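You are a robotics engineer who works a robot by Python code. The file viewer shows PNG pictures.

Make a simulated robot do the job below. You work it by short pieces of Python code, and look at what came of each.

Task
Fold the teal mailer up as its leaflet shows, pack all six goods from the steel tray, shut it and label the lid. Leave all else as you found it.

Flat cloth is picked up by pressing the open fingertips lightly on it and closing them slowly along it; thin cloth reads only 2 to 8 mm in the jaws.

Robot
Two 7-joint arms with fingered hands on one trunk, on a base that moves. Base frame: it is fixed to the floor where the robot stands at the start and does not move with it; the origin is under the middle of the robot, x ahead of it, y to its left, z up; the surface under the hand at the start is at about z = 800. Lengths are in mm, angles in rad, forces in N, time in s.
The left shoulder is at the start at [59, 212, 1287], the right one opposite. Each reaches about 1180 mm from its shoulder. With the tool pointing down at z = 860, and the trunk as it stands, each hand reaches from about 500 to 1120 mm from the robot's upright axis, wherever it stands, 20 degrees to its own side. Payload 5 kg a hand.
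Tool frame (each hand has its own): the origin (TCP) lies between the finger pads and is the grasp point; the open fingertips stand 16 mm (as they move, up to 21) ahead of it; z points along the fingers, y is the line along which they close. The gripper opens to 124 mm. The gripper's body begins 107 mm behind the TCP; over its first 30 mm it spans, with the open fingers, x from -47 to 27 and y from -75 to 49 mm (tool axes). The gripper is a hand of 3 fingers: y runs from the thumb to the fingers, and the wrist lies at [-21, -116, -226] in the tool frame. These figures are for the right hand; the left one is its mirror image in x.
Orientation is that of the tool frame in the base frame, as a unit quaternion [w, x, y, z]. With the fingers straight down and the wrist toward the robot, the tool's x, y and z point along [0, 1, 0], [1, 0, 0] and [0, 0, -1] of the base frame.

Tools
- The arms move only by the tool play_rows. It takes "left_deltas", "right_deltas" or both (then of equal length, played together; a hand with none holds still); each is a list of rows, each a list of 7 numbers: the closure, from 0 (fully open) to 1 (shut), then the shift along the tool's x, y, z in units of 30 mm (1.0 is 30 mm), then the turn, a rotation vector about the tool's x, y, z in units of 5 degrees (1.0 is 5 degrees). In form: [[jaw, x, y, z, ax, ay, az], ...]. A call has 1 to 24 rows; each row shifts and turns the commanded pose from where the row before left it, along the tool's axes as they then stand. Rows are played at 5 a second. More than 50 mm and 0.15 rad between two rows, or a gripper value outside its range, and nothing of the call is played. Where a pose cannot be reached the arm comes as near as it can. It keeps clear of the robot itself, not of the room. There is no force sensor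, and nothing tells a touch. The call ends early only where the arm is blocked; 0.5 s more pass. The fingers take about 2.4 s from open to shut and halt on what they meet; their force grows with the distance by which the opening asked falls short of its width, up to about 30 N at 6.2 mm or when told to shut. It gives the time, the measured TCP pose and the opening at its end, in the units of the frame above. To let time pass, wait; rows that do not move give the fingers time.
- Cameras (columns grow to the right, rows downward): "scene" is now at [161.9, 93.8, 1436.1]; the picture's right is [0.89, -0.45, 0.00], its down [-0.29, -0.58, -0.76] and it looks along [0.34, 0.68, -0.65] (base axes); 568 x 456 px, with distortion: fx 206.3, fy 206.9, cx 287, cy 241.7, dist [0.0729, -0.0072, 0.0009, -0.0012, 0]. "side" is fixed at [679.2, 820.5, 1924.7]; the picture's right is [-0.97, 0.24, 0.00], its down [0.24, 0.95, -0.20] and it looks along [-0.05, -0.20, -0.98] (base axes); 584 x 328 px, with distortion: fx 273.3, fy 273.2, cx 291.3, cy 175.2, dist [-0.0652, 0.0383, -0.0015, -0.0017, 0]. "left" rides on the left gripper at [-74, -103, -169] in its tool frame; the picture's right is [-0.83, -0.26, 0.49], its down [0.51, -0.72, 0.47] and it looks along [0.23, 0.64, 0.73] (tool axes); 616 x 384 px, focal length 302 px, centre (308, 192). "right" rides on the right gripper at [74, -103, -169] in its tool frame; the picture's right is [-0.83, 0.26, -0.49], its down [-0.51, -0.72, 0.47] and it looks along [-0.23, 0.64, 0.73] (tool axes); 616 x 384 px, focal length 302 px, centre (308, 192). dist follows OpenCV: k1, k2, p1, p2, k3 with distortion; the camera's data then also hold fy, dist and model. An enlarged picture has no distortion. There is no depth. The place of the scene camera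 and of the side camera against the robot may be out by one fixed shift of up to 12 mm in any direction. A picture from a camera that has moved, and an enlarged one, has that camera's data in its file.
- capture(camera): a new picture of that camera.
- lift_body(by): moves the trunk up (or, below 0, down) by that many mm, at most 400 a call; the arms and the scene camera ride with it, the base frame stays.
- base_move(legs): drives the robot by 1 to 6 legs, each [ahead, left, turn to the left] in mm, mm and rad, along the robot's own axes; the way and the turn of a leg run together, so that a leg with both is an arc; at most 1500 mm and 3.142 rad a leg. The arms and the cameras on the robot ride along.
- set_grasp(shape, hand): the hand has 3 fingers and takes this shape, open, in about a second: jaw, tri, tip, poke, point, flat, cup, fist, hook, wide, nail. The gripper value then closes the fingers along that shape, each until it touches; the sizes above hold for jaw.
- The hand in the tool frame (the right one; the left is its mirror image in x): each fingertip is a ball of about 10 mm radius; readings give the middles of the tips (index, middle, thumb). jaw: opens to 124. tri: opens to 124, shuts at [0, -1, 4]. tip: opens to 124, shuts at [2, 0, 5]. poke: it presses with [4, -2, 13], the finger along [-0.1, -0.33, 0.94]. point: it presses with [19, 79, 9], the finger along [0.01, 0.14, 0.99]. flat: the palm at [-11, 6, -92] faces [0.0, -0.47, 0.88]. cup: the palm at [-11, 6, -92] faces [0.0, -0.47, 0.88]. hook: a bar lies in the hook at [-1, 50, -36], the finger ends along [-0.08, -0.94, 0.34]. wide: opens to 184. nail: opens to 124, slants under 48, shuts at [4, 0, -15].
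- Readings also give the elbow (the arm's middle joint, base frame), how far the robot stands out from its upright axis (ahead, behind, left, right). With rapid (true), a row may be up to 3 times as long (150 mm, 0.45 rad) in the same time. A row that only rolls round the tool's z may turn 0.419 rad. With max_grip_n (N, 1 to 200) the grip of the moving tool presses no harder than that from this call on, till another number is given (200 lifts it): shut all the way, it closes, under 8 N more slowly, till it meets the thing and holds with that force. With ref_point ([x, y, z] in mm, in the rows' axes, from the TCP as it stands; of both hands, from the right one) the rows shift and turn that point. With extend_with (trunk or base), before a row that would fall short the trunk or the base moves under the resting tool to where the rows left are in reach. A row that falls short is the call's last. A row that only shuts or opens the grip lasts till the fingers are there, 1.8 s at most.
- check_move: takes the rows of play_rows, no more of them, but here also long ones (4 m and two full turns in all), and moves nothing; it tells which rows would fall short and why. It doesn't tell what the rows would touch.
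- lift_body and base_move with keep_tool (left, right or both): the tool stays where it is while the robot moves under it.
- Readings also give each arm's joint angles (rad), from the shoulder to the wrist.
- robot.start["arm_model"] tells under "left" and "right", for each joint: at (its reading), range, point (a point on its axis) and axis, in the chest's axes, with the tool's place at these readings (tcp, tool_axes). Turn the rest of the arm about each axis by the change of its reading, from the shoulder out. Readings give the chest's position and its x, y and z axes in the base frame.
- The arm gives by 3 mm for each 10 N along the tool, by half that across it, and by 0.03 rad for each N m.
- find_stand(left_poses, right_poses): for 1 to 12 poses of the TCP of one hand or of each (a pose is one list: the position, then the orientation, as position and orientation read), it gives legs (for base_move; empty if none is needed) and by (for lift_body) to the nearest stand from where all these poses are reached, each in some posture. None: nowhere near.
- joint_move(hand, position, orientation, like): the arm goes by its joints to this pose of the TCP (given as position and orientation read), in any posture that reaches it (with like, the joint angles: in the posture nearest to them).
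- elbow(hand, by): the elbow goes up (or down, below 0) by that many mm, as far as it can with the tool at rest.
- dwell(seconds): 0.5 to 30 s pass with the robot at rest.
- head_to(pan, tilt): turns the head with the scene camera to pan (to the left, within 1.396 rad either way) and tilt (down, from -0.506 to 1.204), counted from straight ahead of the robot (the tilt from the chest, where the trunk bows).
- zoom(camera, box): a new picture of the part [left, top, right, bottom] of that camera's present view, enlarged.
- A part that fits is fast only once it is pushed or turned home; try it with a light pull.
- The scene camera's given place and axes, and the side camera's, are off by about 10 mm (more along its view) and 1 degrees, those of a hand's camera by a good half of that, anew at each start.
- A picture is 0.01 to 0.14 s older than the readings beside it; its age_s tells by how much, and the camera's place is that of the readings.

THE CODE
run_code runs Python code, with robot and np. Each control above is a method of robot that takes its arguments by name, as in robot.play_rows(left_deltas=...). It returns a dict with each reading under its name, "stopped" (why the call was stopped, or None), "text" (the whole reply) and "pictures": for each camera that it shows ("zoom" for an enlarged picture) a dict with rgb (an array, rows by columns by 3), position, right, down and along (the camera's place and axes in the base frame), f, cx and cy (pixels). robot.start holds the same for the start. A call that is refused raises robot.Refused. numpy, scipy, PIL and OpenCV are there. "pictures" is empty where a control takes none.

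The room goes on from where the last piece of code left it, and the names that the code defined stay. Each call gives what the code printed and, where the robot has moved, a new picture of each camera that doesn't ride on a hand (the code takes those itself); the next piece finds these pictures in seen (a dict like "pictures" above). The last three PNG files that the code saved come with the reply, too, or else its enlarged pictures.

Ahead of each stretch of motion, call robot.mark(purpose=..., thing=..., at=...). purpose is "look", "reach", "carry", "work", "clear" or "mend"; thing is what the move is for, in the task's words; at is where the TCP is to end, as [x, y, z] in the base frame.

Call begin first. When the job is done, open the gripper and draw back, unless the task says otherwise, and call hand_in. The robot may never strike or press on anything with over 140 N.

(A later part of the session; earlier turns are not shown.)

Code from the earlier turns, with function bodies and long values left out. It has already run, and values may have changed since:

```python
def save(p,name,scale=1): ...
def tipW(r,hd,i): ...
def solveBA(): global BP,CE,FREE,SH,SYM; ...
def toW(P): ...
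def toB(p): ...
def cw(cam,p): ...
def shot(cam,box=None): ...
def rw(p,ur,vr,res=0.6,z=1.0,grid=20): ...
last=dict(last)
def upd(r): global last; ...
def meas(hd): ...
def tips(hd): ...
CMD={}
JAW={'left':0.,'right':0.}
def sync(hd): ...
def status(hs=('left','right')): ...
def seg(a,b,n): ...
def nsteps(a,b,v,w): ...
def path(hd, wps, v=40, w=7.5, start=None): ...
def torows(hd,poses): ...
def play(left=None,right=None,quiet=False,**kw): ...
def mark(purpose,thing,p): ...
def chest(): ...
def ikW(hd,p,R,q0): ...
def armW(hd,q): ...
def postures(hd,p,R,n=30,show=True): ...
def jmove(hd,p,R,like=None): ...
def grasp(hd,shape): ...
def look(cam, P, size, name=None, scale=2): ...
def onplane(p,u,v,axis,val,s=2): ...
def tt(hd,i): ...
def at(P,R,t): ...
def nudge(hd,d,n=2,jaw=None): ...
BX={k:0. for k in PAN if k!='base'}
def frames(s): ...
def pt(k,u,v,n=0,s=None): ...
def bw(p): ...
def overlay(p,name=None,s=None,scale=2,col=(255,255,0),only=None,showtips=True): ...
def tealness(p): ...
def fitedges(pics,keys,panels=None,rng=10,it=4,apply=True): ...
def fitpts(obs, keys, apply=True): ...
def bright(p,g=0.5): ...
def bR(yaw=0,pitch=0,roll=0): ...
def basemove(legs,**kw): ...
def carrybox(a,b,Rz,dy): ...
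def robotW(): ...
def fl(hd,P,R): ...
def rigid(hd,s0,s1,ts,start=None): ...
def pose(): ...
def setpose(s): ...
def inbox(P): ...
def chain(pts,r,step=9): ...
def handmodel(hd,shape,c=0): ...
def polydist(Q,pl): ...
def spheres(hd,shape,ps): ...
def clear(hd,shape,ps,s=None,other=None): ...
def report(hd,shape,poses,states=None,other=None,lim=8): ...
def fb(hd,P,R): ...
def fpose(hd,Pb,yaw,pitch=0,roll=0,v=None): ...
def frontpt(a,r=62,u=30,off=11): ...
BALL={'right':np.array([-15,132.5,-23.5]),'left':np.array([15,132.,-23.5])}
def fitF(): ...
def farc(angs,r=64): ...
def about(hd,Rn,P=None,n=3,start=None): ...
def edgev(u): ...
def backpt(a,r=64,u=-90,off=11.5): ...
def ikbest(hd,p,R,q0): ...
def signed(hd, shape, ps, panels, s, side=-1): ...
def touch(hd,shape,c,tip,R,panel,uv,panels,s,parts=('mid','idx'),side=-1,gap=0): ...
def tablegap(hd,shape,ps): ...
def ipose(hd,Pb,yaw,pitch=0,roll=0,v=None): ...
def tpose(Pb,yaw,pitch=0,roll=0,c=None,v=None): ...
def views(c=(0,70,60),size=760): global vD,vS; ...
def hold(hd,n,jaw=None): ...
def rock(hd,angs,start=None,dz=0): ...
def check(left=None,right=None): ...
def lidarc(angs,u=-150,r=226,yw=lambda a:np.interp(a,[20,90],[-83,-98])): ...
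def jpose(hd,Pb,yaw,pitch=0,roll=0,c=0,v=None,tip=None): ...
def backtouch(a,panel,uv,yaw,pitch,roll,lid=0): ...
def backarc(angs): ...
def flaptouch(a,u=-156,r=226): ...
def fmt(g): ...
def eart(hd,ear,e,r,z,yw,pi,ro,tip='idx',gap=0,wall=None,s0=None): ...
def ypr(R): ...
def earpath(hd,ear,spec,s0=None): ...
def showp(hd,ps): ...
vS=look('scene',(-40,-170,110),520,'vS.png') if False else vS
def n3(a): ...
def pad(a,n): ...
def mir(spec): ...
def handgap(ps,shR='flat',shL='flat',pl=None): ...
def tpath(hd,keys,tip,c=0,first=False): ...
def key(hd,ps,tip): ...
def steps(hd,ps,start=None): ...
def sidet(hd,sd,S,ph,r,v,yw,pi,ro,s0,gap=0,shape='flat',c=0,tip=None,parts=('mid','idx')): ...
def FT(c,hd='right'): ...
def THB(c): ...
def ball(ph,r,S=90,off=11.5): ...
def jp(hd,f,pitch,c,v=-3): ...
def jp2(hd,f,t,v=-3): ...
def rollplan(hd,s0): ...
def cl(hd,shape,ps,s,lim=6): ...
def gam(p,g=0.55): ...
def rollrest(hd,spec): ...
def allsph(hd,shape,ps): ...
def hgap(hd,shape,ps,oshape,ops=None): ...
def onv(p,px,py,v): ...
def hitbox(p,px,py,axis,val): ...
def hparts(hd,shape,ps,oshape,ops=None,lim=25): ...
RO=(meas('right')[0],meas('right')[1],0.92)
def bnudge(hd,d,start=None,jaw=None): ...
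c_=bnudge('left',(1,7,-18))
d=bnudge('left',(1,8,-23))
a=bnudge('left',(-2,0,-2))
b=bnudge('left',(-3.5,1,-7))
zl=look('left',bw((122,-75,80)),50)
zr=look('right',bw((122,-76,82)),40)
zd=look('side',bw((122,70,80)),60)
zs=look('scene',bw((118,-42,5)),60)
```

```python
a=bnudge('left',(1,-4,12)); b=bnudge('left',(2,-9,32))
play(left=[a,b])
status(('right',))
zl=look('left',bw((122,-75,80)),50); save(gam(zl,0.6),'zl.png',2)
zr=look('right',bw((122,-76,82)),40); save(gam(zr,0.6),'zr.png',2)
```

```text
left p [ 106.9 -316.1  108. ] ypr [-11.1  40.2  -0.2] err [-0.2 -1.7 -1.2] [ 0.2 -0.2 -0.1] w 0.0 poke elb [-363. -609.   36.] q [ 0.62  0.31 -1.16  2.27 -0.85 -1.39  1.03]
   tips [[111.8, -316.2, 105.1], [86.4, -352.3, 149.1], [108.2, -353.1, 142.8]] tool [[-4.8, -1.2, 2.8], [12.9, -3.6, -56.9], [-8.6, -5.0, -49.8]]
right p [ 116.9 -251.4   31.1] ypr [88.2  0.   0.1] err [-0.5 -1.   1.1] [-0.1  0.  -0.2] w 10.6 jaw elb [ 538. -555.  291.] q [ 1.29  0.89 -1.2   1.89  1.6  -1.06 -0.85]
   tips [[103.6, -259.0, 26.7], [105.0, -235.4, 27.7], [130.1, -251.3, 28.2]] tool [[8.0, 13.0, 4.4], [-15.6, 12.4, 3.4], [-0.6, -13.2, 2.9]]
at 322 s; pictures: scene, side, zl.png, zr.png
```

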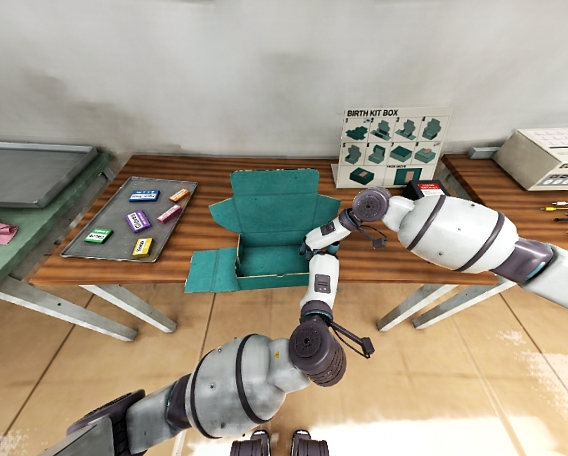

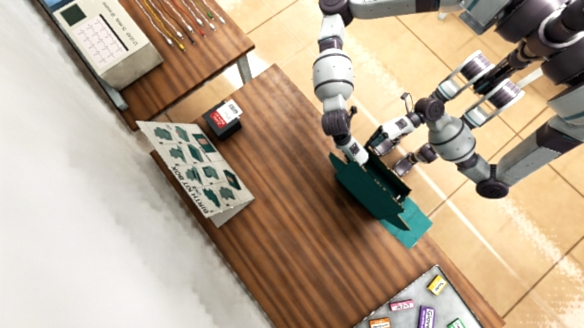

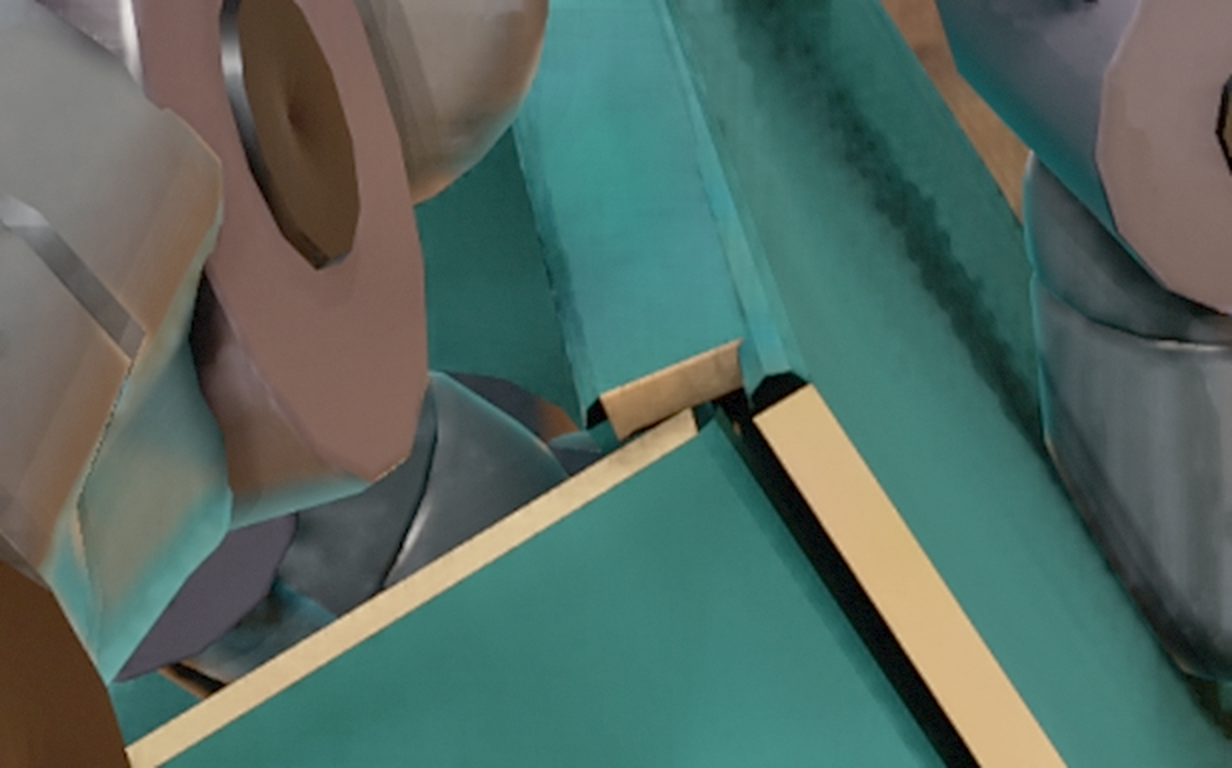

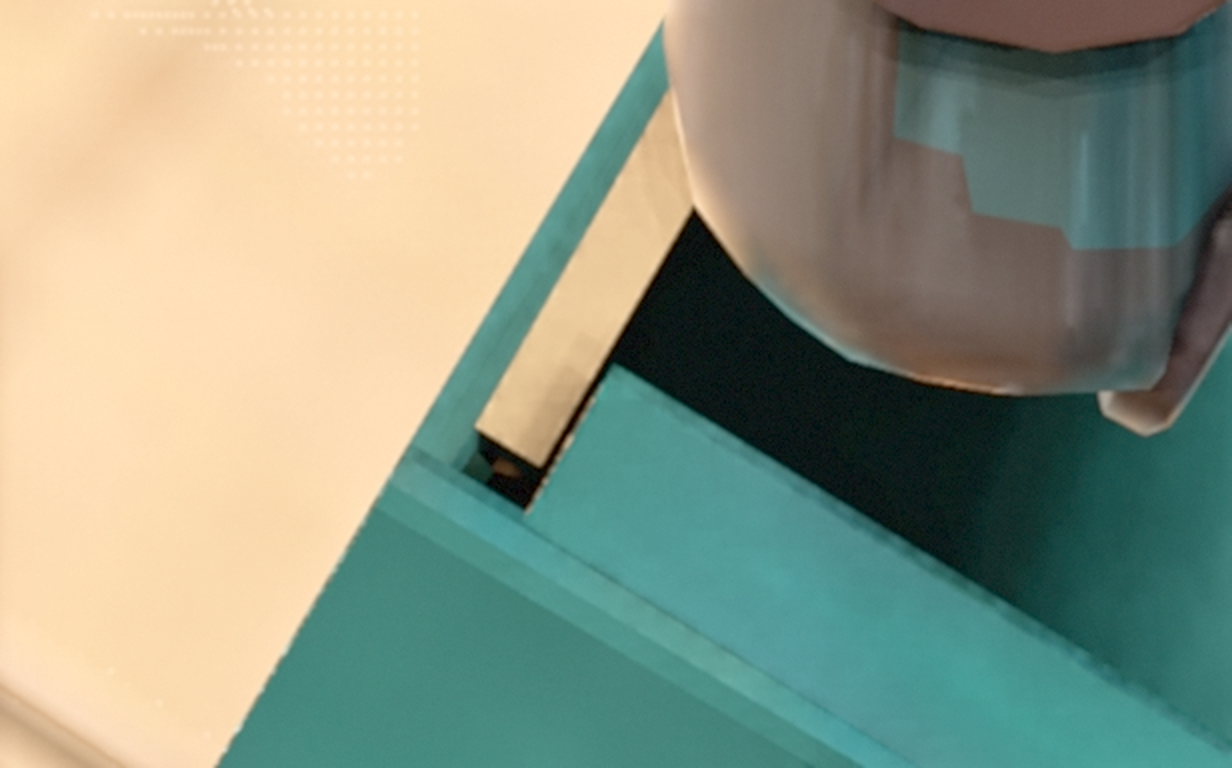

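```python
BX.update(spR=80,IR=100,B=89,F=90)
pre=fpose('left',(-198,-112,-22),-66,29,0)
print(np.round(inbox(pre[0]),1))
goL=path('left',[tpose((95,-135,125),-16,39,0,0),tpose((-20,-190,100),-34,35,0,0),tpose((-180,-200,0),-55,31,0,0),(pre[0],pre[1],0)],v=45)
print(len(goL),[min(cl('left','jaw',(p[0],p[1],1.0),BX,60).values(),default=60) for p in goL])
opR=[bnudge('right',(0,0,1),jaw=c) for c in (1.0,1.0,0.92,0.85,0.78)]
print(check(left=goL,right=pad(opR,len(goL))))
q=np.array(last['left_joint angles'])
for p in goL[::2]+goL[-1:]:
    r=ikbest('left',p[0],p[1],q); q=r[0]; print(np.round(r[0],2),round(r[1],3))
```

```text
[-287.  -168.  -106.5]
14 [23.7, 47.0, 54.7, 60, 60, 60, 60, 60, 60, 60, 60, 60, 60, 58.3]
['left hand would fall short: row 4, 5, 6, 7 (row 4: joint 4 at its end (1 is at the shoulder); short by 44.0 mm and 0.105 rad; another posture of the arm reaches the last pose; with extend_with the robot looks for a place from which the rows are in reach)'] rows 14
False
[ 0.59  0.35 -1.19  2.35 -0.84 -1.39  1.  ] 0.0
[ 0.55  0.56 -1.21  2.51 -0.75 -1.29  1.01] 0.0
[ 0.75  0.96 -1.46  2.51 -0.82 -1.01  1.4 ] 0.128
[ 0.86  1.22 -1.56  2.51 -0.87 -0.74  1.59] 0.039
[ 0.84  1.39 -1.53  2.43 -1.13 -0.46  1.87] 0.0
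[ 0.79  1.44 -1.48  2.26 -1.81 -0.32  2.54] 0.0
[ 1.45  1.39 -2.19  2.05 -2.24 -0.45  3.  ] 0.001
[ 1.74  1.28 -2.57  1.95 -2.2  -0.6   3.  ] 0.01
at 322 s; pictures: scene, side
```

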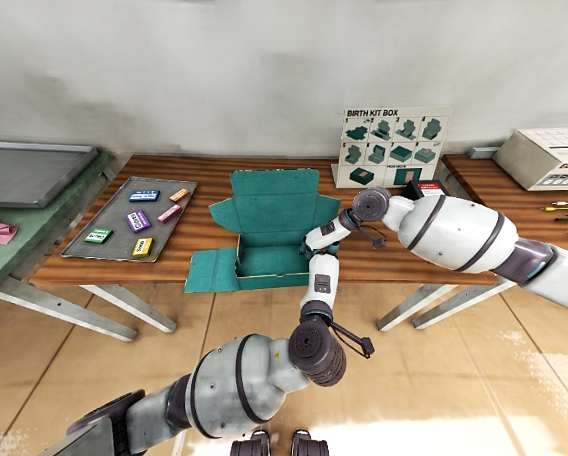

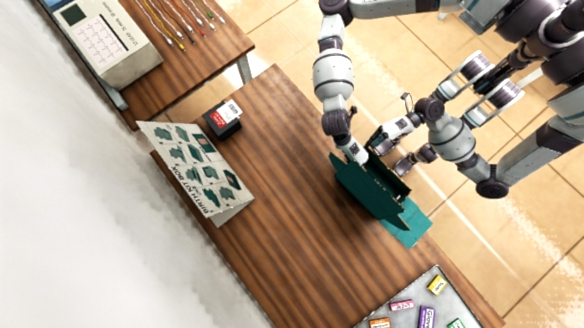

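```python
goL=path('left',[tpose((85,-85,132),-24,32,0,0),tpose((0,-92,135),-52,18,0,0),tpose((-130,-105,115),-72,14,0,0),tpose((-250,-150,10),-70,22,0,0),(pre[0],pre[1],0)],v=45)
print(len(goL),[min(cl('left','jaw',(p[0],p[1],1.0),BX,60).values(),default=60) for p in goL])
print([hgap('left','jaw',(p[0],p[1],1.0),'jaw',RO) for p in goL[:6]])
print(check(left=goL,right=pad(opR,len(goL))))
q=np.array(last['left_joint angles'])
for p in goL[::2]+goL[-1:]:
    r=ikbest('left',p[0],p[1],q); q=r[0]; print(np.round(r[0],2),round(r[1],3))
```

```text
18 [12.0, 20.1, 28.6, 29.8, 31.0, 32.3, 33.6, 35.2, 30.4, 24.3, 17.9, 21.7, 41.0, 38.1, 42.9, 43.3, 47.7, 58.3]
[13.3, 16.9, 21.2, 25.7, 33.3, 41.5]
True
[ 0.64  0.36 -1.14  2.33 -0.71 -1.37  0.97] 0.0
[ 0.69  0.46 -1.08  2.44 -0.41 -1.34  0.88] 0.0
[ 0.78  0.63 -1.02  2.49 -0.07 -1.22  0.79] 0.001
[ 0.89  0.8  -0.99  2.49  0.29 -1.08  0.68] 0.0
[ 0.99  1.04 -1.02  2.46  0.68 -0.81  0.43] 0.0
[ 1.13  1.29 -1.17  2.38  1.27 -0.57 -0.18] 0.001
[ 1.01  1.43 -1.25  2.32  1.57 -0.3  -0.62] 0.0
[ 0.74  1.51 -1.15  2.22  2.62 -0.23 -1.8 ] 0.001
[ 0.05  1.35 -0.54  2.04  2.83 -0.34 -2.16] 0.0
[-0.02  1.26 -0.49  1.94  2.86 -0.42 -2.26] 0.0
at 322 s; pictures: scene, side
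```

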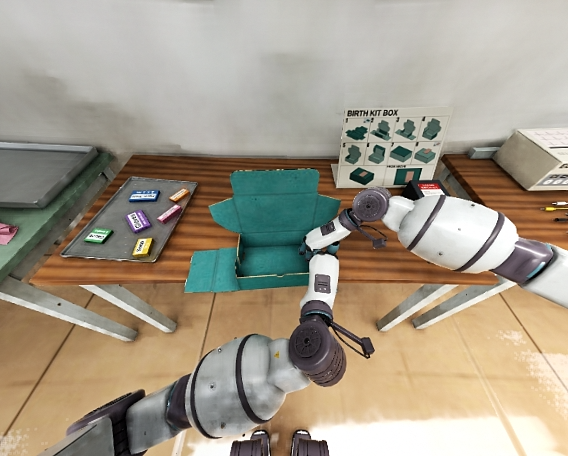

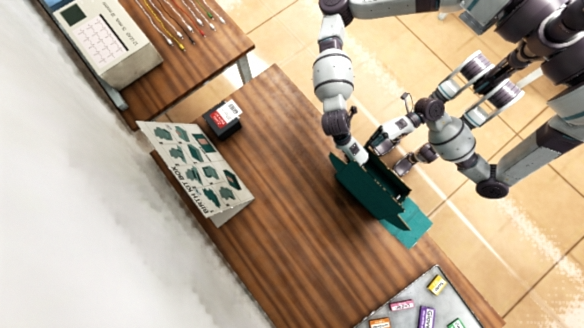

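```python
mark('reach','left side wall of the teal mailer',pre[0])
play(left=goL[:11],right=pad(opR,11),max_grip_n=200)
zs=look('scene',bw((100,0,45)),240); save(gam(zs,0.7),'zs.png',2)
zl=look('left',bw((120,20,25)),170); save(gam(zl,0.5),'zl.png',2)
```

```text
left p [-138.5 -344.3  115.8] ypr [-73.1  14.3   0.3] err [ 2.  -1.9  0.8] [ 0.4 -0.2  0.2] w 0.0 poke elb [-698. -568.  376.] q [ 1.12  1.29 -1.16  2.39  1.24 -0.56 -0.16]
   tips [[-134.9, -348.6, 111.6], [-158.9, -337.3, 170.1], [-152.3, -357.7, 162.8]] tool [[-5.2, 1.0, 4.6], [12.9, -3.6, -56.9], [-8.6, -5.0, -49.8]]
right p [ 118.1 -251.1   31. ] ypr [88.2  0.   0.1] err [ 0.7 -0.7  0. ] [-0.1  0.  -0.2] w 27.6 jaw elb [ 535. -554.  293.] q [ 1.28  0.89 -1.2   1.89  1.6  -1.06 -0.85]
   tips [[94.4, -259.5, 26.2], [96.0, -235.4, 25.7], [143.8, -251.9, 26.5]] tool [[9.1, 23.4, 4.8], [-15.0, 22.6, 5.3], [0.0, -25.7, 4.5]]
at 325 s; pictures: scene, side, zs.png, zl.png
```

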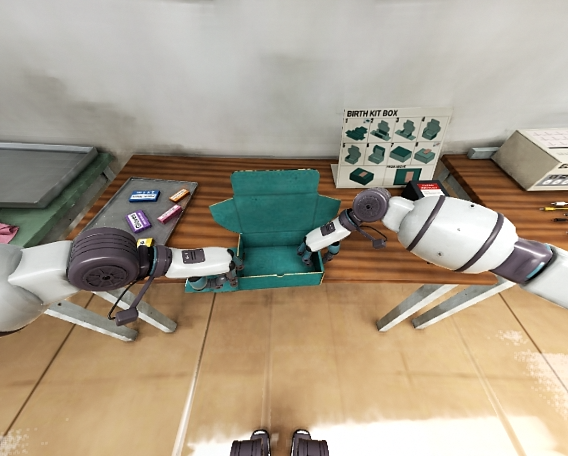

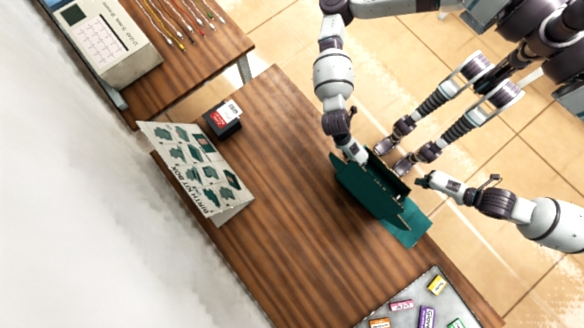

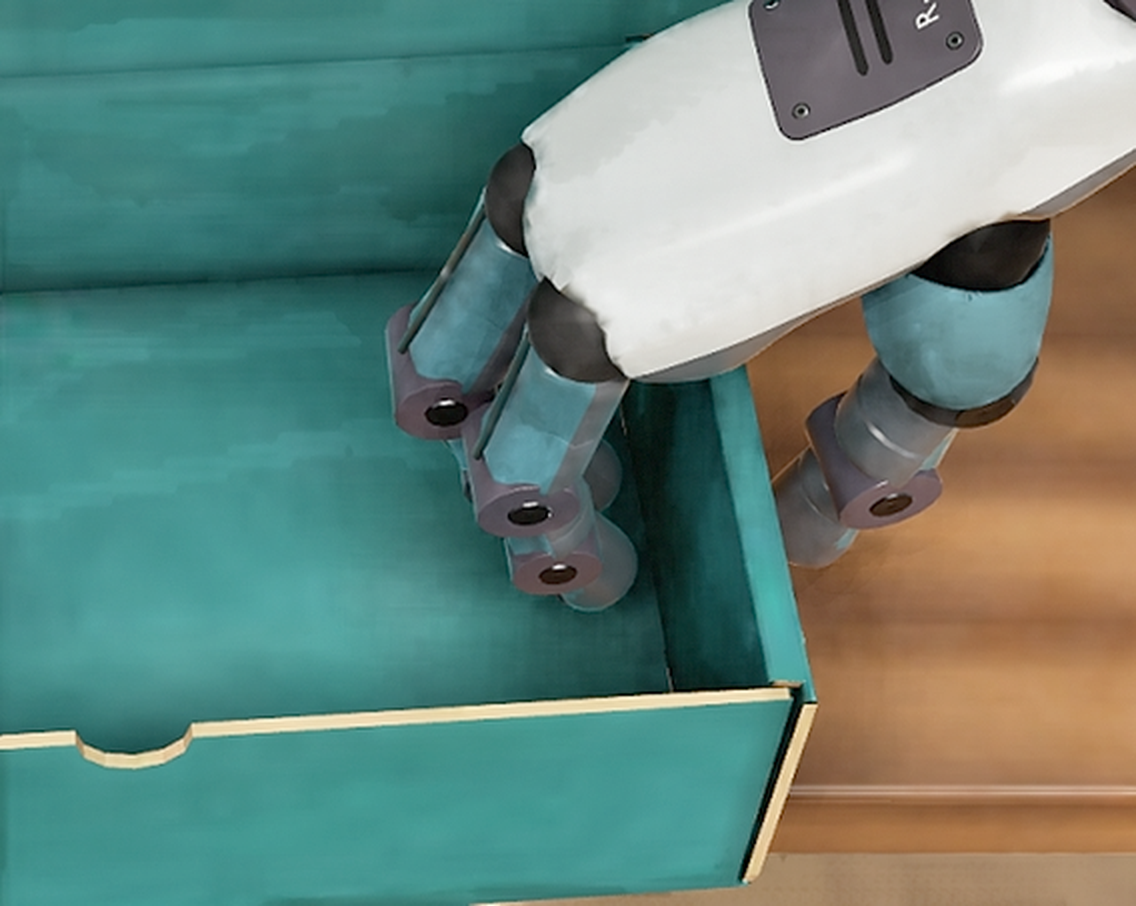

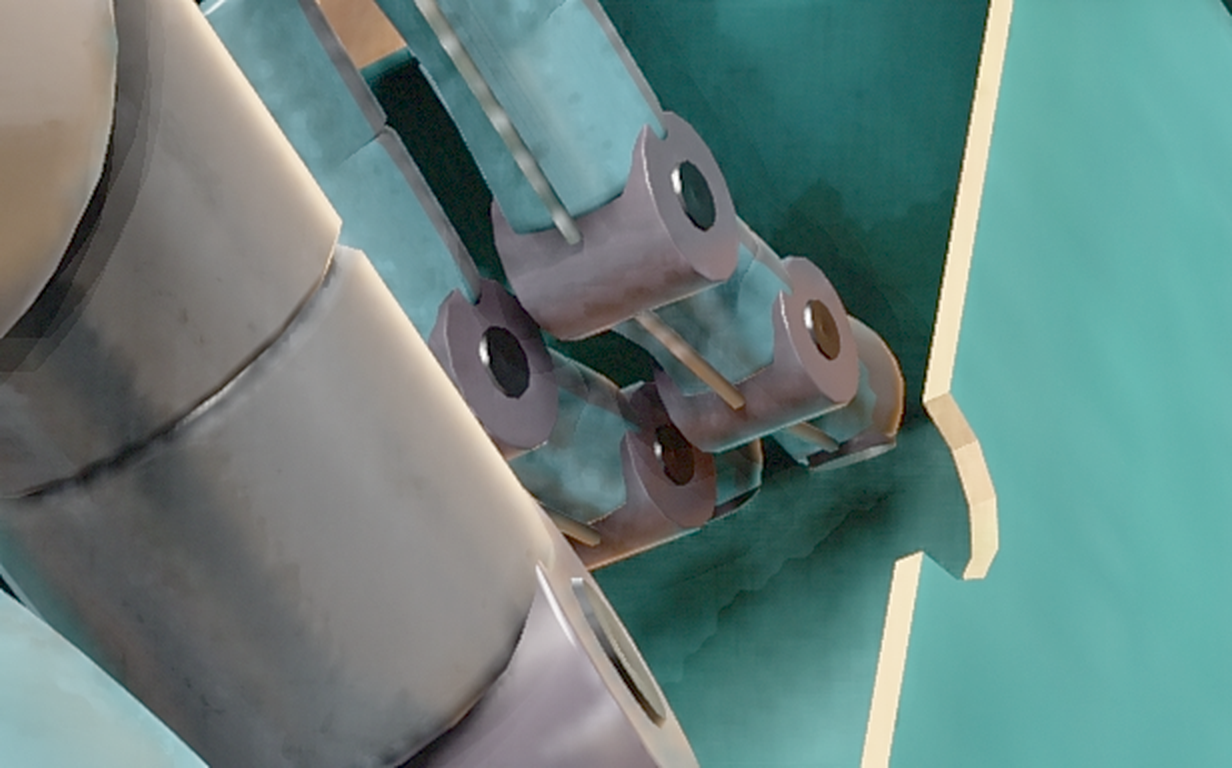

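```python
views((0,-190,110),560)
BX.update(SR=90,spR=90,IR=90)
fitedges([vS,vD],['x','y','yaw','B'],rng=8,it=5)
pre=fpose('left',(-196,-112,-25),-72,26,-10)
goL2=path('left',[tpose((-255,-140,15),-73,20,-5,0),(pre[0],pre[1],0)],v=40)
hR=[jp('right',(25.5,z),-5,0) for z in (20,12,5)]
hRp=path('right',[hR[0]],v=30)+hR[1:]+[jp('right',(25.5,2),-5,0)]
print(len(goL2),len(hRp))
for p in hRp: print(round(p[2],2),cl('right','jaw',p,BX,8))
n=max(len(goL2),len(hRp))
print(check(left=pad(goL2,n),right=pad(hRp,n)))
q=np.array(last['left_joint angles'])
for p in goL2[::2]+goL2[-1:]:
    r=ikbest('left',p[0],p[1],q); q=r[0]; print(np.round(r[0],2),round(r[1],3))
print(edgev(-190),edgev(-290), cl('left','flat',(pre[0],pre[1],0),BX,30))
```

```text
fit {'x': -6.2, 'y': -239.0, 'yaw': -1.8, 'B': 88.3} n [193, 129] med 0.37
9 13
0.7 {}
0.62 {}
0.55 {}
0.47 {}
0.39 {}
0.31 {}
0.23 {}
0.16 {'idx-base': 7.9, 'mid-base': 7.9}
0.08 {'idx-base': 7.0, 'mid-base': 7.0}
0.0 {'idx-base': 6.1, 'th-SR': 7.5, 'th-spR': 7.5, 'mid-base': 6.1}
0.0 {'idx-base': -1.9, 'idx-table': 0.1, 'th-SR': 3.7, 'th-spR': 3.7, 'mid-base': -1.9, 'mid-table': 0.1}
0.0 {'idx-base': -8.9, 'idx-table': -6.9, 'th-SR': 0.1, 'th-spR': 0.1, 'th-IR': 6.6, 'th-table': 5.5, 'mid-base': -8.9, 'mid-table': -6.9}
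0.0 {'idx-base': -10.1, 'idx-table': -9.9, 'th-SR': -1.2, 'th-spR': -1.2, 'th-IR': 5.1, 'th-table': 2.5, 'mid-base': -10.1, 'mid-table': -9.9}
True
[ 1.1   1.35 -1.2   2.35  1.41 -0.48 -0.37] 0.0
[ 1.02  1.43 -1.24  2.26  1.88 -0.38 -0.91] 0.0
[ 0.87  1.47 -1.2   2.14  2.38 -0.42 -1.49] 0.0
[ 0.77  1.42 -1.19  2.    2.66 -0.49 -1.83] 0.0
[ 0.68  1.34 -1.18  1.84  2.81 -0.61 -2.04] 0.0
[ 0.68  1.34 -1.18  1.84  2.81 -0.61 -2.04] 0.0
-35.617631757068324 -28.964283403286384 {'mid-SL': 27.6}
at 325 s; pictures: scene, side, 611_zoom.png, 613_zoom.png
```

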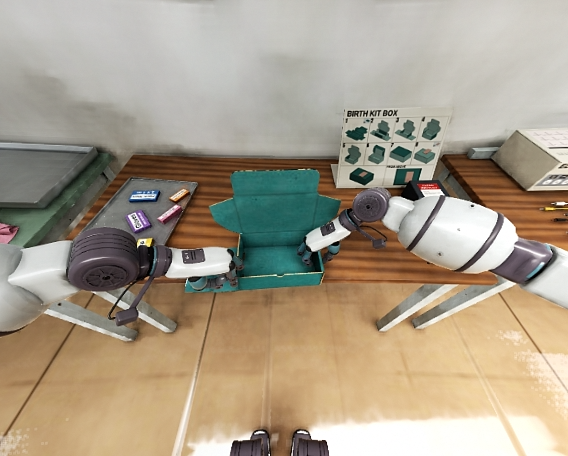

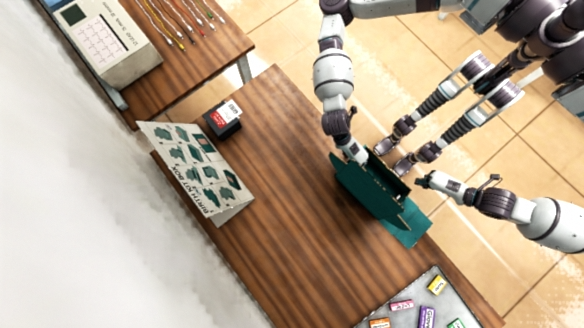

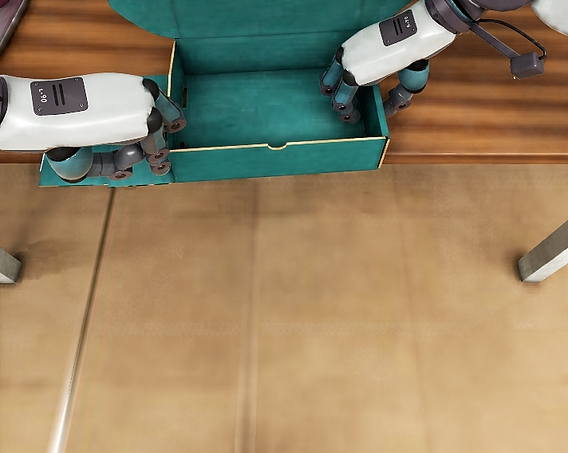

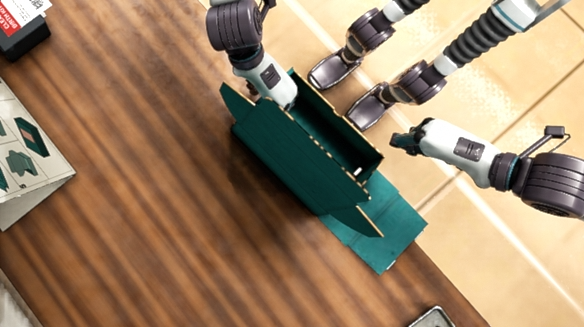

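```python
hR=[jp('right',(30,z),-5,0) for z in (20,12,5,2)]
hRp=path('right',[hR[0]],v=30)+hR[1:]
n=max(len(goL2),len(hRp))
play(left=pad(goL2,n),right=pad(hRp,n))
grasp('left','flat')
views((-40,-190,90),560)
fitedges([vS,vD],['x','y','yaw','B'],rng=8,it=5)
fitedges([vS,vD],['eFL','eBL'],panels=['eFL','eBL'],rng=8,it=4)
overlay(vS,'oS.png')
zs=look('scene',bw((-125,0,40)),200); overlay(gam(zs,0.7),'zs.png',only=['eFL','eBL','F'])
```

```text
left p [-304.9 -391.4 -100.1] ypr [-74.   26.3  -9.8] err [0.9 1.9 1.2] [ 0.2 -0.2 -0. ] w 0.0 poke elb [-714. -644.  344.] q [ 0.55  1.33 -1.02  1.84  2.74 -0.63 -1.99]
   tips [[-300.9, -396.4, -102.9], [-337.1, -377.3, -53.4], [-330.7, -398.8, -57.0]] tool [[-5.2, 1.0, 4.6], [12.9, -3.6, -56.9], [-8.6, -5.0, -49.8]]
right p [  94.  -249.    19.2] ypr [88.  -2.7 -0.4] err [-0.3 -0.3  6. ] [ 0.5  2.3 -0.1] w 115.5 jaw elb [ 519. -538.  281.] q [ 1.3   0.84 -1.23  1.89  1.5  -1.08 -0.77]
   tips [[22.5, -255.6, 11.4], [11.7, -231.6, 12.5], [165.6, -251.7, 20.6]] tool [[9.0, 71.5, 4.4], [-14.6, 83.1, 2.9], [0.2, -71.7, 2.0]]
fit {'x': -11.3, 'y': -239.1, 'yaw': -2.0, 'B': 88.4} n [226, 127] med 0.36
fit {'eFL': 86.5, 'eBL': 89.0} n [15, 4] med 0.3
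at 335 s; pictures: scene, side, oS.png, zs.png
```

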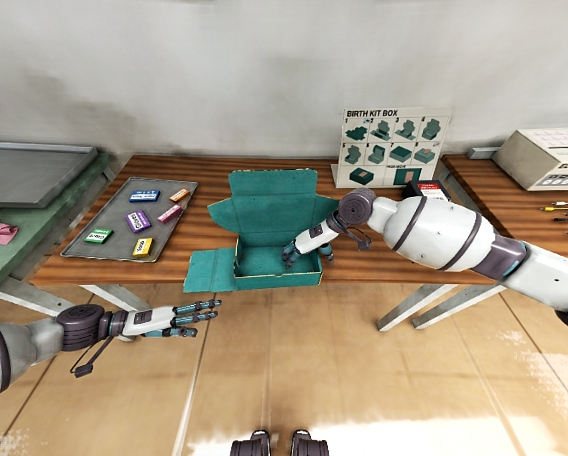

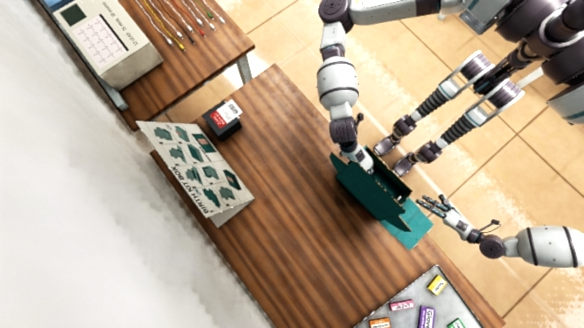

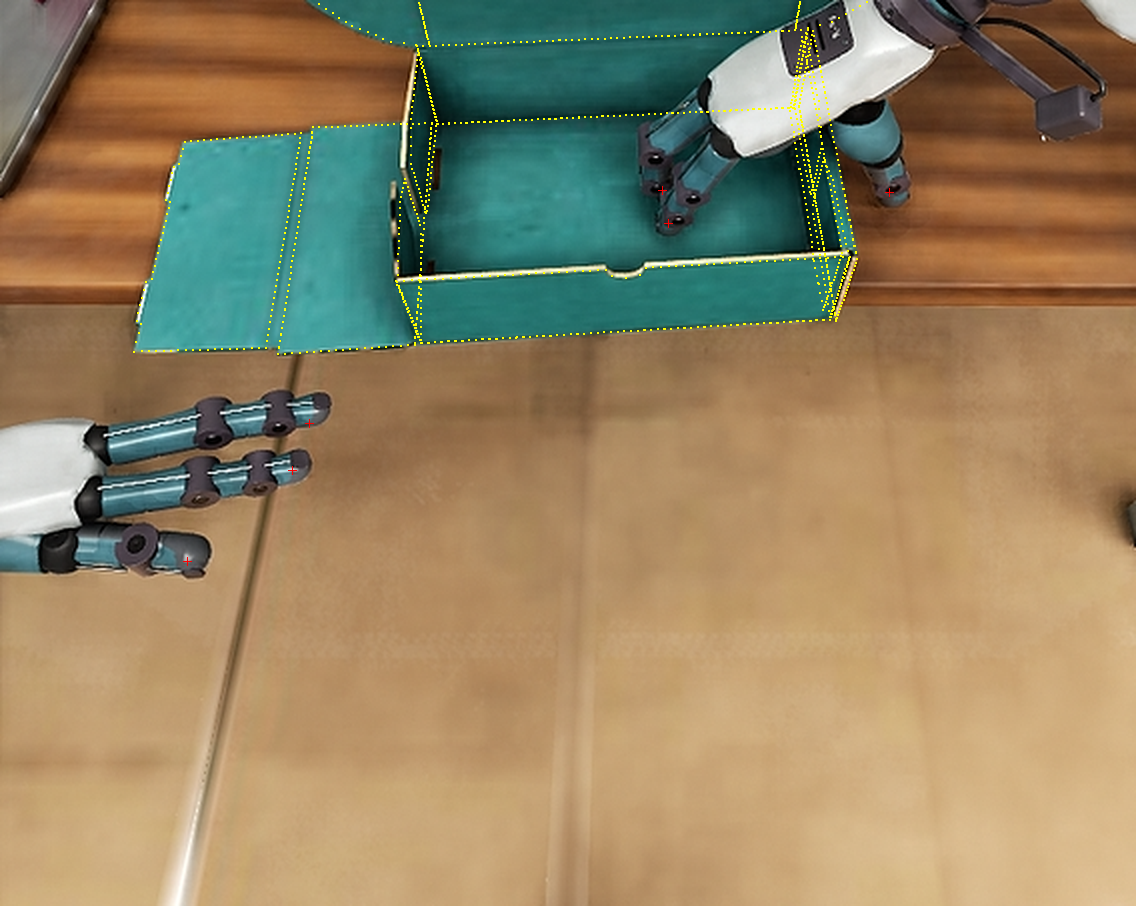

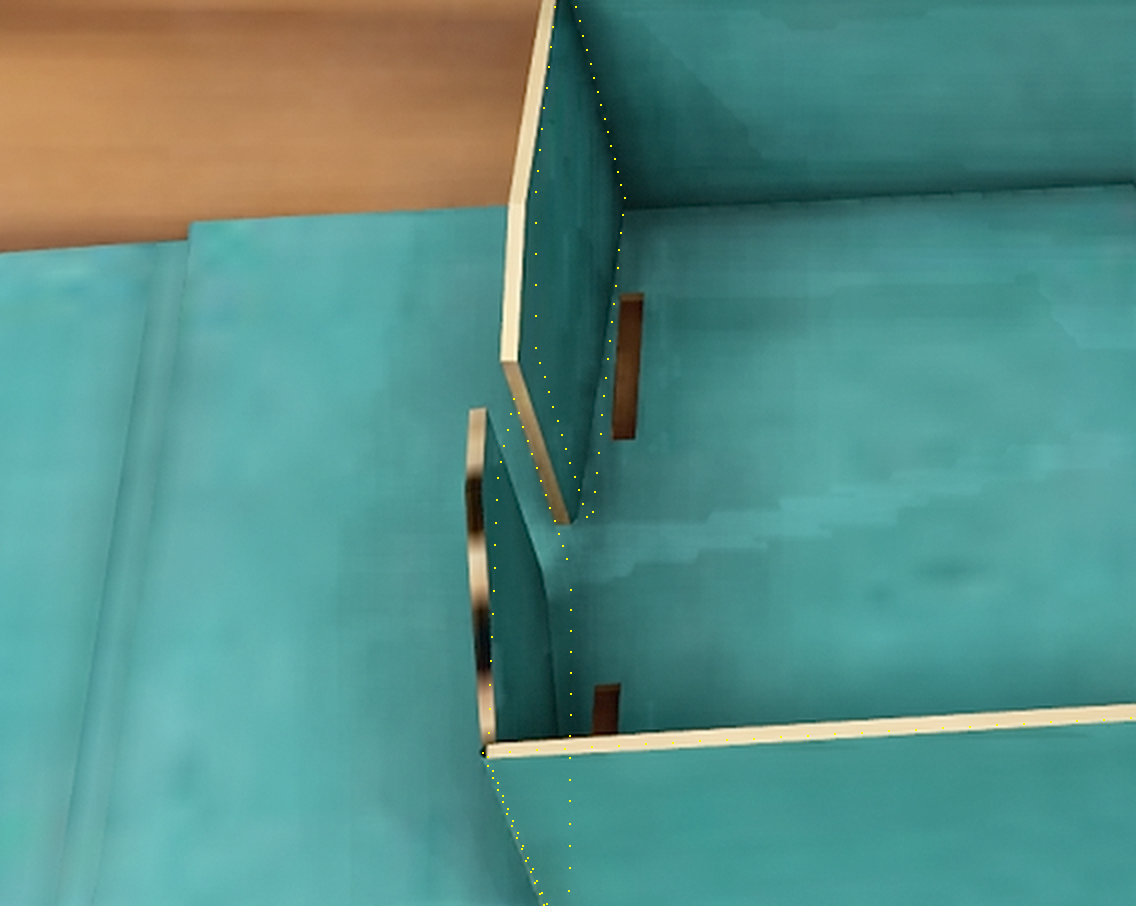

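```python
BX.update(eFL=83,eBL=85)
sN=dict(BX)
specSL=[(5,0,60,-66,-72,26,-10),(19,0,62,-64,-72,26,-9),(34,0,65,-58,-73,25,-7),(49,2,68,-50,-74,23,-5),(63,4,78,-40,-76,21,-3),(76,6,98,-28,-79,21,-1),(86,9,120,-15,-83,23,0),(90,16,140,-3,-87,26,0)]
ls=[sidet('left','L',*sp_,s0=sN) for sp_ in specSL]
kL=key('left',(CMD['left'][0],CMD['left'][1],0),BALL['left'])
ins=tpath('left',[kL,(2,(-188,-66,-27),-72,26,-10)],BALL['left'])
rpL=rollplan('left',BX)
showp('left',[(p,0,{}) for p in ins]+ls+[(rpL[0][0],0,{})])
ps=ins+[p[0] for p in ls]+[rpL[0][0]]
report('left','flat',ps[:-1],[sN]*2+[p[1] for p in ls],lim=10)
print(check(left=ps+[p[0] for p in rpL[1:]]))
q=np.array(last['left_joint angles'])
for p in (ps+[p[0] for p in rpL[1:]])[::3]:
    r=ikbest('left',p[0],p[1],q); q=r[0]; print(np.round(r[0],2),round(r[1],3))
RO=(meas('right')[0],meas('right')[1],0.0)
print([hgap('left','jaw',p[0],'jaw',RO) for p in rpL])
print([cl('left','jaw',p[0],p[1],8) for p in rpL[:9:2]])
```

```text
[-287.7 -141.  -102.3] idx [-194. -122.  -21.] mid [-189.  -89.  -26.] step 23.3 0.1 {}
[-286.4 -117.8 -103.3] idx [-193.  -99.  -22.] mid [-188.  -66.  -27.] step 23.3 0.1 {}
[-289.1 -117.8  -97.7] idx [-195.  -99.  -16.] mid [-191.  -66.  -21.] step 6.3 0.0 {'palm': -9.4, 'wrist': 101.9, 'cam': 184.9, 'mid': 0.0, 'idx': 14.9, 'th': 54.2}
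[-289.3 -115.4  -66.3] idx [-195.  -97.   15.] mid [-191.  -64.   10.] step 31.4 1.0 {'palm': 1.6, 'wrist': 109.6, 'cam': 190.1, 'mid': -0.0, 'idx': 4.7, 'th': 57.5}
[-289.8 -107.3  -48.1] idx [-194.  -91.   31.] mid [-189.  -58.   27.] step 19.9 2.1 {'palm': 25.8, 'wrist': 125.9, 'cam': 200.2, 'mid': 0.0, 'idx': 2.3, 'th': 56.7}
[-286.8  -97.4  -28.2] idx [-187.  -83.   47.] mid [-183.  -50.   44.] step 22.5 2.7 {'palm': 50.8, 'wrist': 147.9, 'cam': 215.3, 'mid': 0.0, 'idx': 1.5, 'th': 56.7}
[-283.9  -83.6   -4.2] idx [-181.  -73.   67.] mid [-176.  -40.   64.] step 27.9 3.0 {'palm': 72.2, 'wrist': 173.8, 'cam': 234.1, 'mid': -0.0, 'idx': 3.7, 'th': 57.4}
[-275.   -65.    25.4] idx [-171.  -61.   96.] mid [-165.  -28.   94.] step 36.0 2.9 {'palm': 90.1, 'wrist': 208.4, 'cam': 255.4, 'mid': -0.0, 'idx': 6.8, 'th': 60.2}
[-255.8  -43.6   48.8] idx [-155.  -47.  123.] mid [-146.  -15.  122.] step 37.1 4.2 {'palm': 102.1, 'wrist': 218.5, 'cam': 269.5, 'mid': -0.0, 'idx': 9.4, 'th': 63.0}
[-235.1  -23.6   64.1] idx [-138.  -35.  143.] mid [-128.   -3.  143.] step 32.6 5.0 {'palm': 105.5, 'wrist': 220.3, 'cam': 269.5, 'mid': -0.0, 'idx': 11.3, 'th': 65.4}
[-230.5   -6.5   70.8] idx [-137.  -23.  153.] mid [-125.    8.  154.] step 19.0 3.6 {}
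left 10 rows: palm-IL -11@1, mid-IL -5@1, mid-SL 0@6, mid-spL 1@3, idx-SL 2@4, idx-spL 4@6, idx-IL 6@6
True
[ 0.59  1.3  -1.03  1.8   2.69 -0.65 -1.93] 0.0
[ 0.65  1.33 -1.02  1.84  2.67 -0.64 -1.85] 0.0
[ 0.81  1.4  -1.06  1.96  2.44 -0.58 -1.6 ] 0.0
[ 0.97  1.27 -1.    1.89  2.38 -0.81 -1.52] 0.001
[ 1.    1.2  -0.97  1.86  2.45 -0.88 -1.54] 0.0
[ 1.06  1.12 -1.01  1.92  2.35 -0.78 -1.42] 0.0
[ 1.19  1.07 -1.15  1.95  2.1  -0.74 -1.18] 0.0
[ 1.3   1.05 -1.28  1.97  1.84 -0.76 -0.94] 0.0
[ 1.33  1.03 -1.32  1.96  1.74 -0.79 -0.86] 0.0
[ 1.37  1.02 -1.36  1.97  1.65 -0.84 -0.77] 0.0
[157.2, 151.8, 145.7, 134.6, 116.9, 98.4, 82.7, 70.7, 63.1, 59.9, 57.3, 56.2, 58.1, 58.6, 59.3, 60.2, 61.3, 63.7]
[{'idx-spL': 7.4, 'idx-IL': -2.1, 'mid-spL': 7.4, 'mid-IL': -3.1}, {'idx-IL': -0.1, 'mid-IL': -0.1}, {'idx-IL': -1.1, 'mid-IL': -1.1}, {'idx-IL': -1.6, 'mid-IL': -1.6}, {'idx-IL': -1.6, 'th-eFL': -5.1, 'th-eBL': 3.2, 'th-SL': 0.1, 'mid-IL': -1.6}]
at 338 s; pictures: scene, side
```

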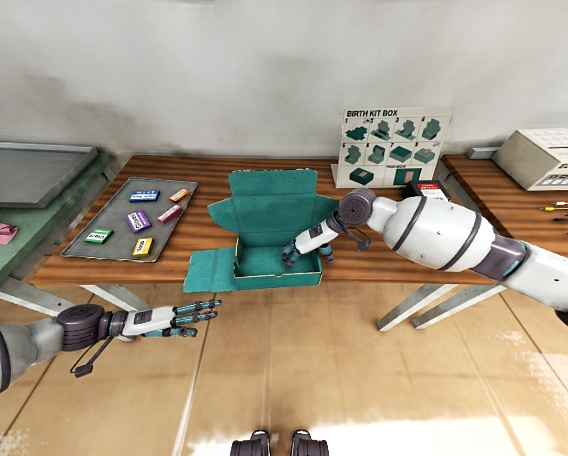

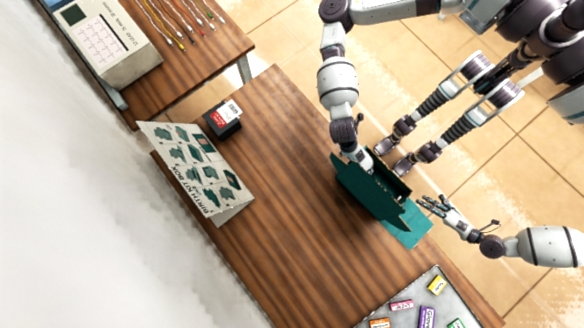

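```python
specSL=[(3,0,60,-70,-69,27,-8),(17,0,62,-67,-70,27,-8),(33,0,65,-60,-72,25,-7),(49,2,68,-50,-74,23,-5),(63,4,78,-40,-76,21,-3),(76,6,98,-28,-79,21,-1),(86,9,120,-15,-83,23,0),(90,16,140,-3,-87,26,0)]
ls=[sidet('left','L',*sp_,s0=sN,parts=('mid','idx','palm')) for sp_ in specSL]
ins=tpath('left',[kL,(1,(-190,-96,-36),-70,27,-9),(1,(-188,-70,-36),-69,27,-8)],BALL['left'])
showp('left',[(p,0,{}) for p in ins]+ls[:3])
ps=ins+[p[0] for p in ls]+[rpL[0][0]]
report('left','flat',ps[:-1],[sN]*2+[p[1] for p in ls],lim=12)
ok=check(left=ps); print(ok)
worst=min(min(cl('left','flat',p,sN,50).values(),default=50) for p in ins); print(worst)
if ok and worst>2:
    mark('work','left side wall of the teal mailer',ps[-1][0])
    play(left=ps)
    views((-60,-200,90),500)
    BX.update(SL=90,spL=5,IL=5,eFL=90,eBL=90)
    fitedges([vS,vD],['x','y','yaw','B'],rng=8,it=4)
    overlay(vS,'oS.png'); overlay(vD,'oD.png')
```

```text
[-285.3 -150.4 -114.5] idx [-193. -129.  -32.] mid [-190.  -96.  -36.] step 19.5 2.7 {}
[-282.3 -125.6 -114.8] idx [-191. -103.  -32.] mid [-188.  -70.  -36.] step 24.9 1.7 {}
[-283.9 -125.6  -96.6] idx [-192. -103.  -14.] mid [-190.  -70.  -18.] step 18.3 0.0 {'palm': 1.8, 'wrist': 104.5, 'cam': 192.7, 'mid': -0.0, 'idx': 15.8, 'th': 64.1}
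[-286.6 -121.   -71.1] idx [-194. -100.   11.] mid [-191.  -67.    8.] step 26.1 1.0 {'palm': 7.5, 'wrist': 110.5, 'cam': 194.7, 'mid': 0.0, 'idx': 7.8, 'th': 62.5}
[-289.3 -111.   -49.2] idx [-194.  -93.   30.] mid [-190.  -60.   26.] step 24.2 2.7 {'palm': 24.9, 'wrist': 124.9, 'cam': 201.1, 'mid': 0.0, 'idx': 4.7, 'th': 58.6}
left 10 rows: mid-IL 0@2, mid-SL 0@6, mid-spL 1@3, palm-IL 1@2, idx-SL 2@5, idx-spL 4@6, idx-IL 6@6
True
3.4
left p [-241.4 -237.7   70.6] ypr [-92.1  28.4   0.1] err [ 0.5  0.  -0.2] [ 0.  -0.4 -0.1] w 0.0 flat elb [-677. -578.  301.] q [ 0.81  1.16 -0.74  1.82  2.29 -0.97 -1.48]
   tips [[-152.8, -257.2, 149.1], [-136.9, -226.5, 155.7], [-209.9, -289.5, 154.6]] tool [[-16.3, 115.8, -26.6], [15.0, 132.0, -25.4], [-50.6, 69.3, -58.1]]
fit {'x': -11.1, 'y': -239.3, 'yaw': -1.6, 'B': 88.2} n [183, 107] med 0.26
at 347 s; pictures: scene, side, oS.png, oD.png
```

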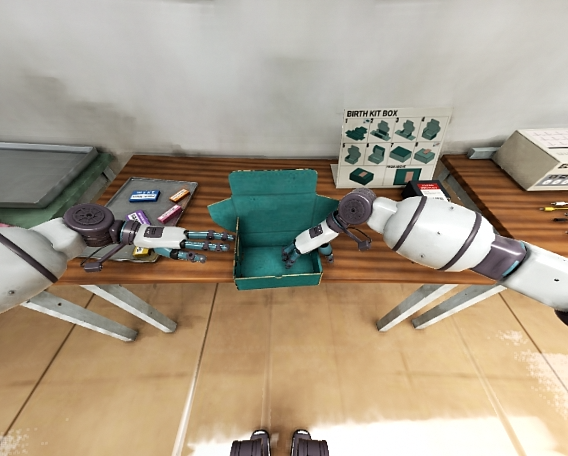

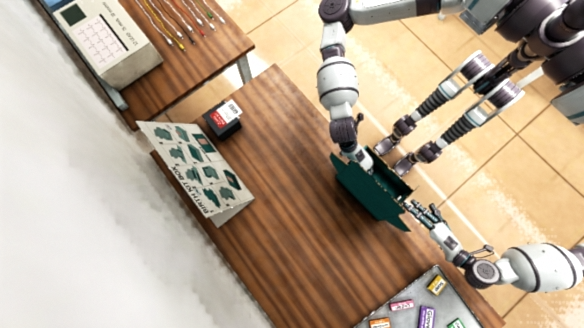

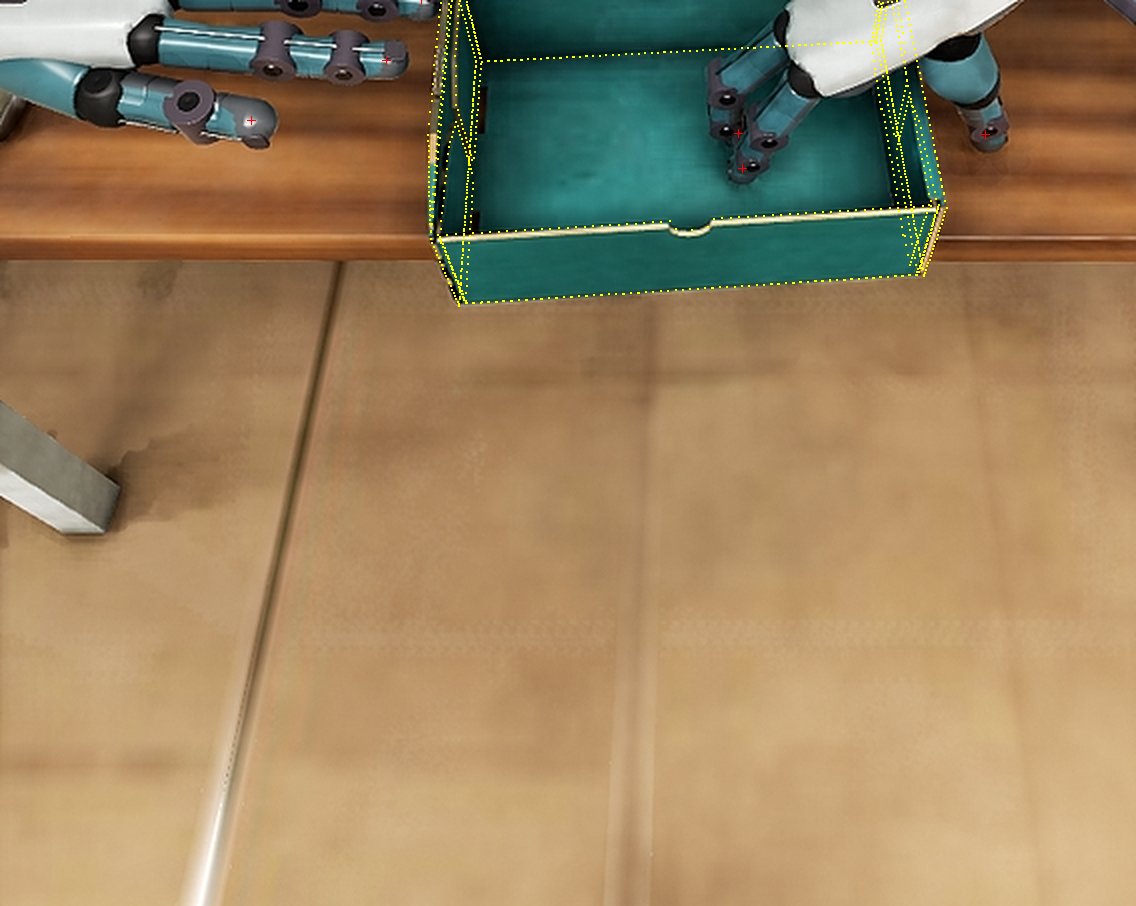

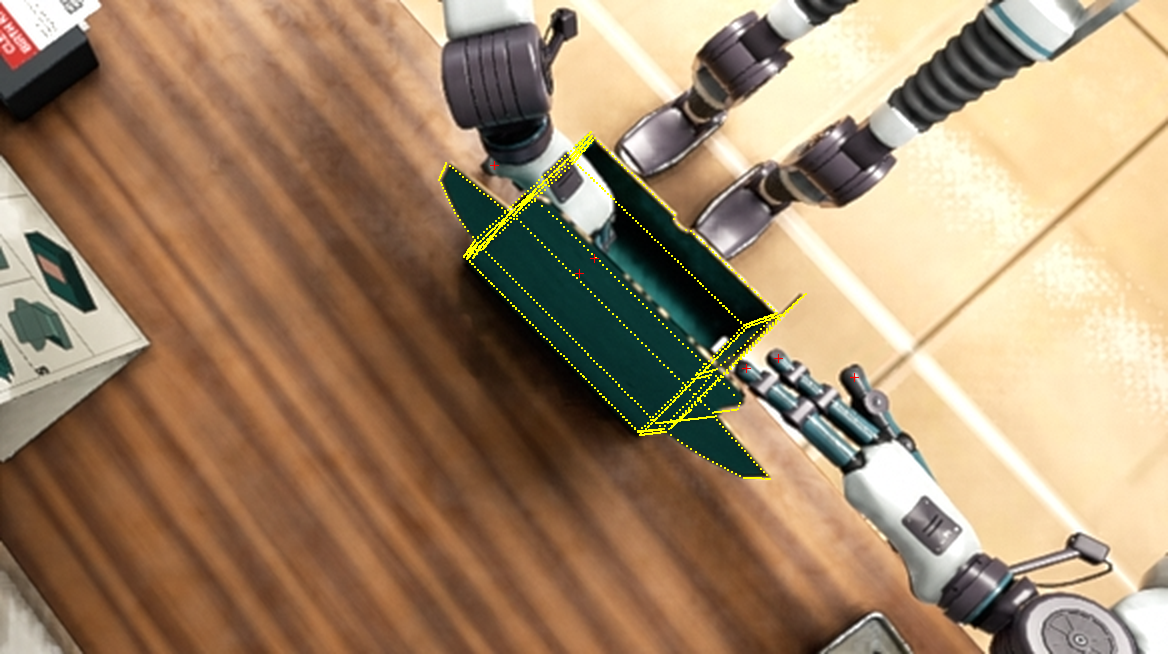

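```python
grasp('left','jaw')
BX.update(SL=76,spL=0,IL=0)
rpL=rollplan('left',BX)
mark('work','left inner wall of the teal mailer',rpL[-1][0][0])
play(left=[p[0] for p in rpL[1:10]])
zs=look('scene',bw((-80,-10,70)),280); save(gam(zs,0.8),'zs.png',2)
pL=shot('left'); save(gam(pL,0.7),'hL.png',2)
```

```text
left p [-117.4 -243.4   77.5] ypr [-91.9  19.8   0.4] err [-0.3 -0.6  0.6] [ 0.4 -0.1 -0.2] w 56.5 jaw elb [-632. -511.  281.] q [ 1.06  1.02 -0.97  1.97  1.87 -0.84 -1.01]
   tips [[-82.4, -252.0, 84.9], [-79.3, -229.7, 85.4], [-153.0, -242.3, 61.8]] tool [[-7.4, 35.7, 4.9], [15.0, 38.0, 5.4], [-0.1, -38.8, 2.7]]
at 355 s; pictures: scene, side, zs.png, hL.png
```

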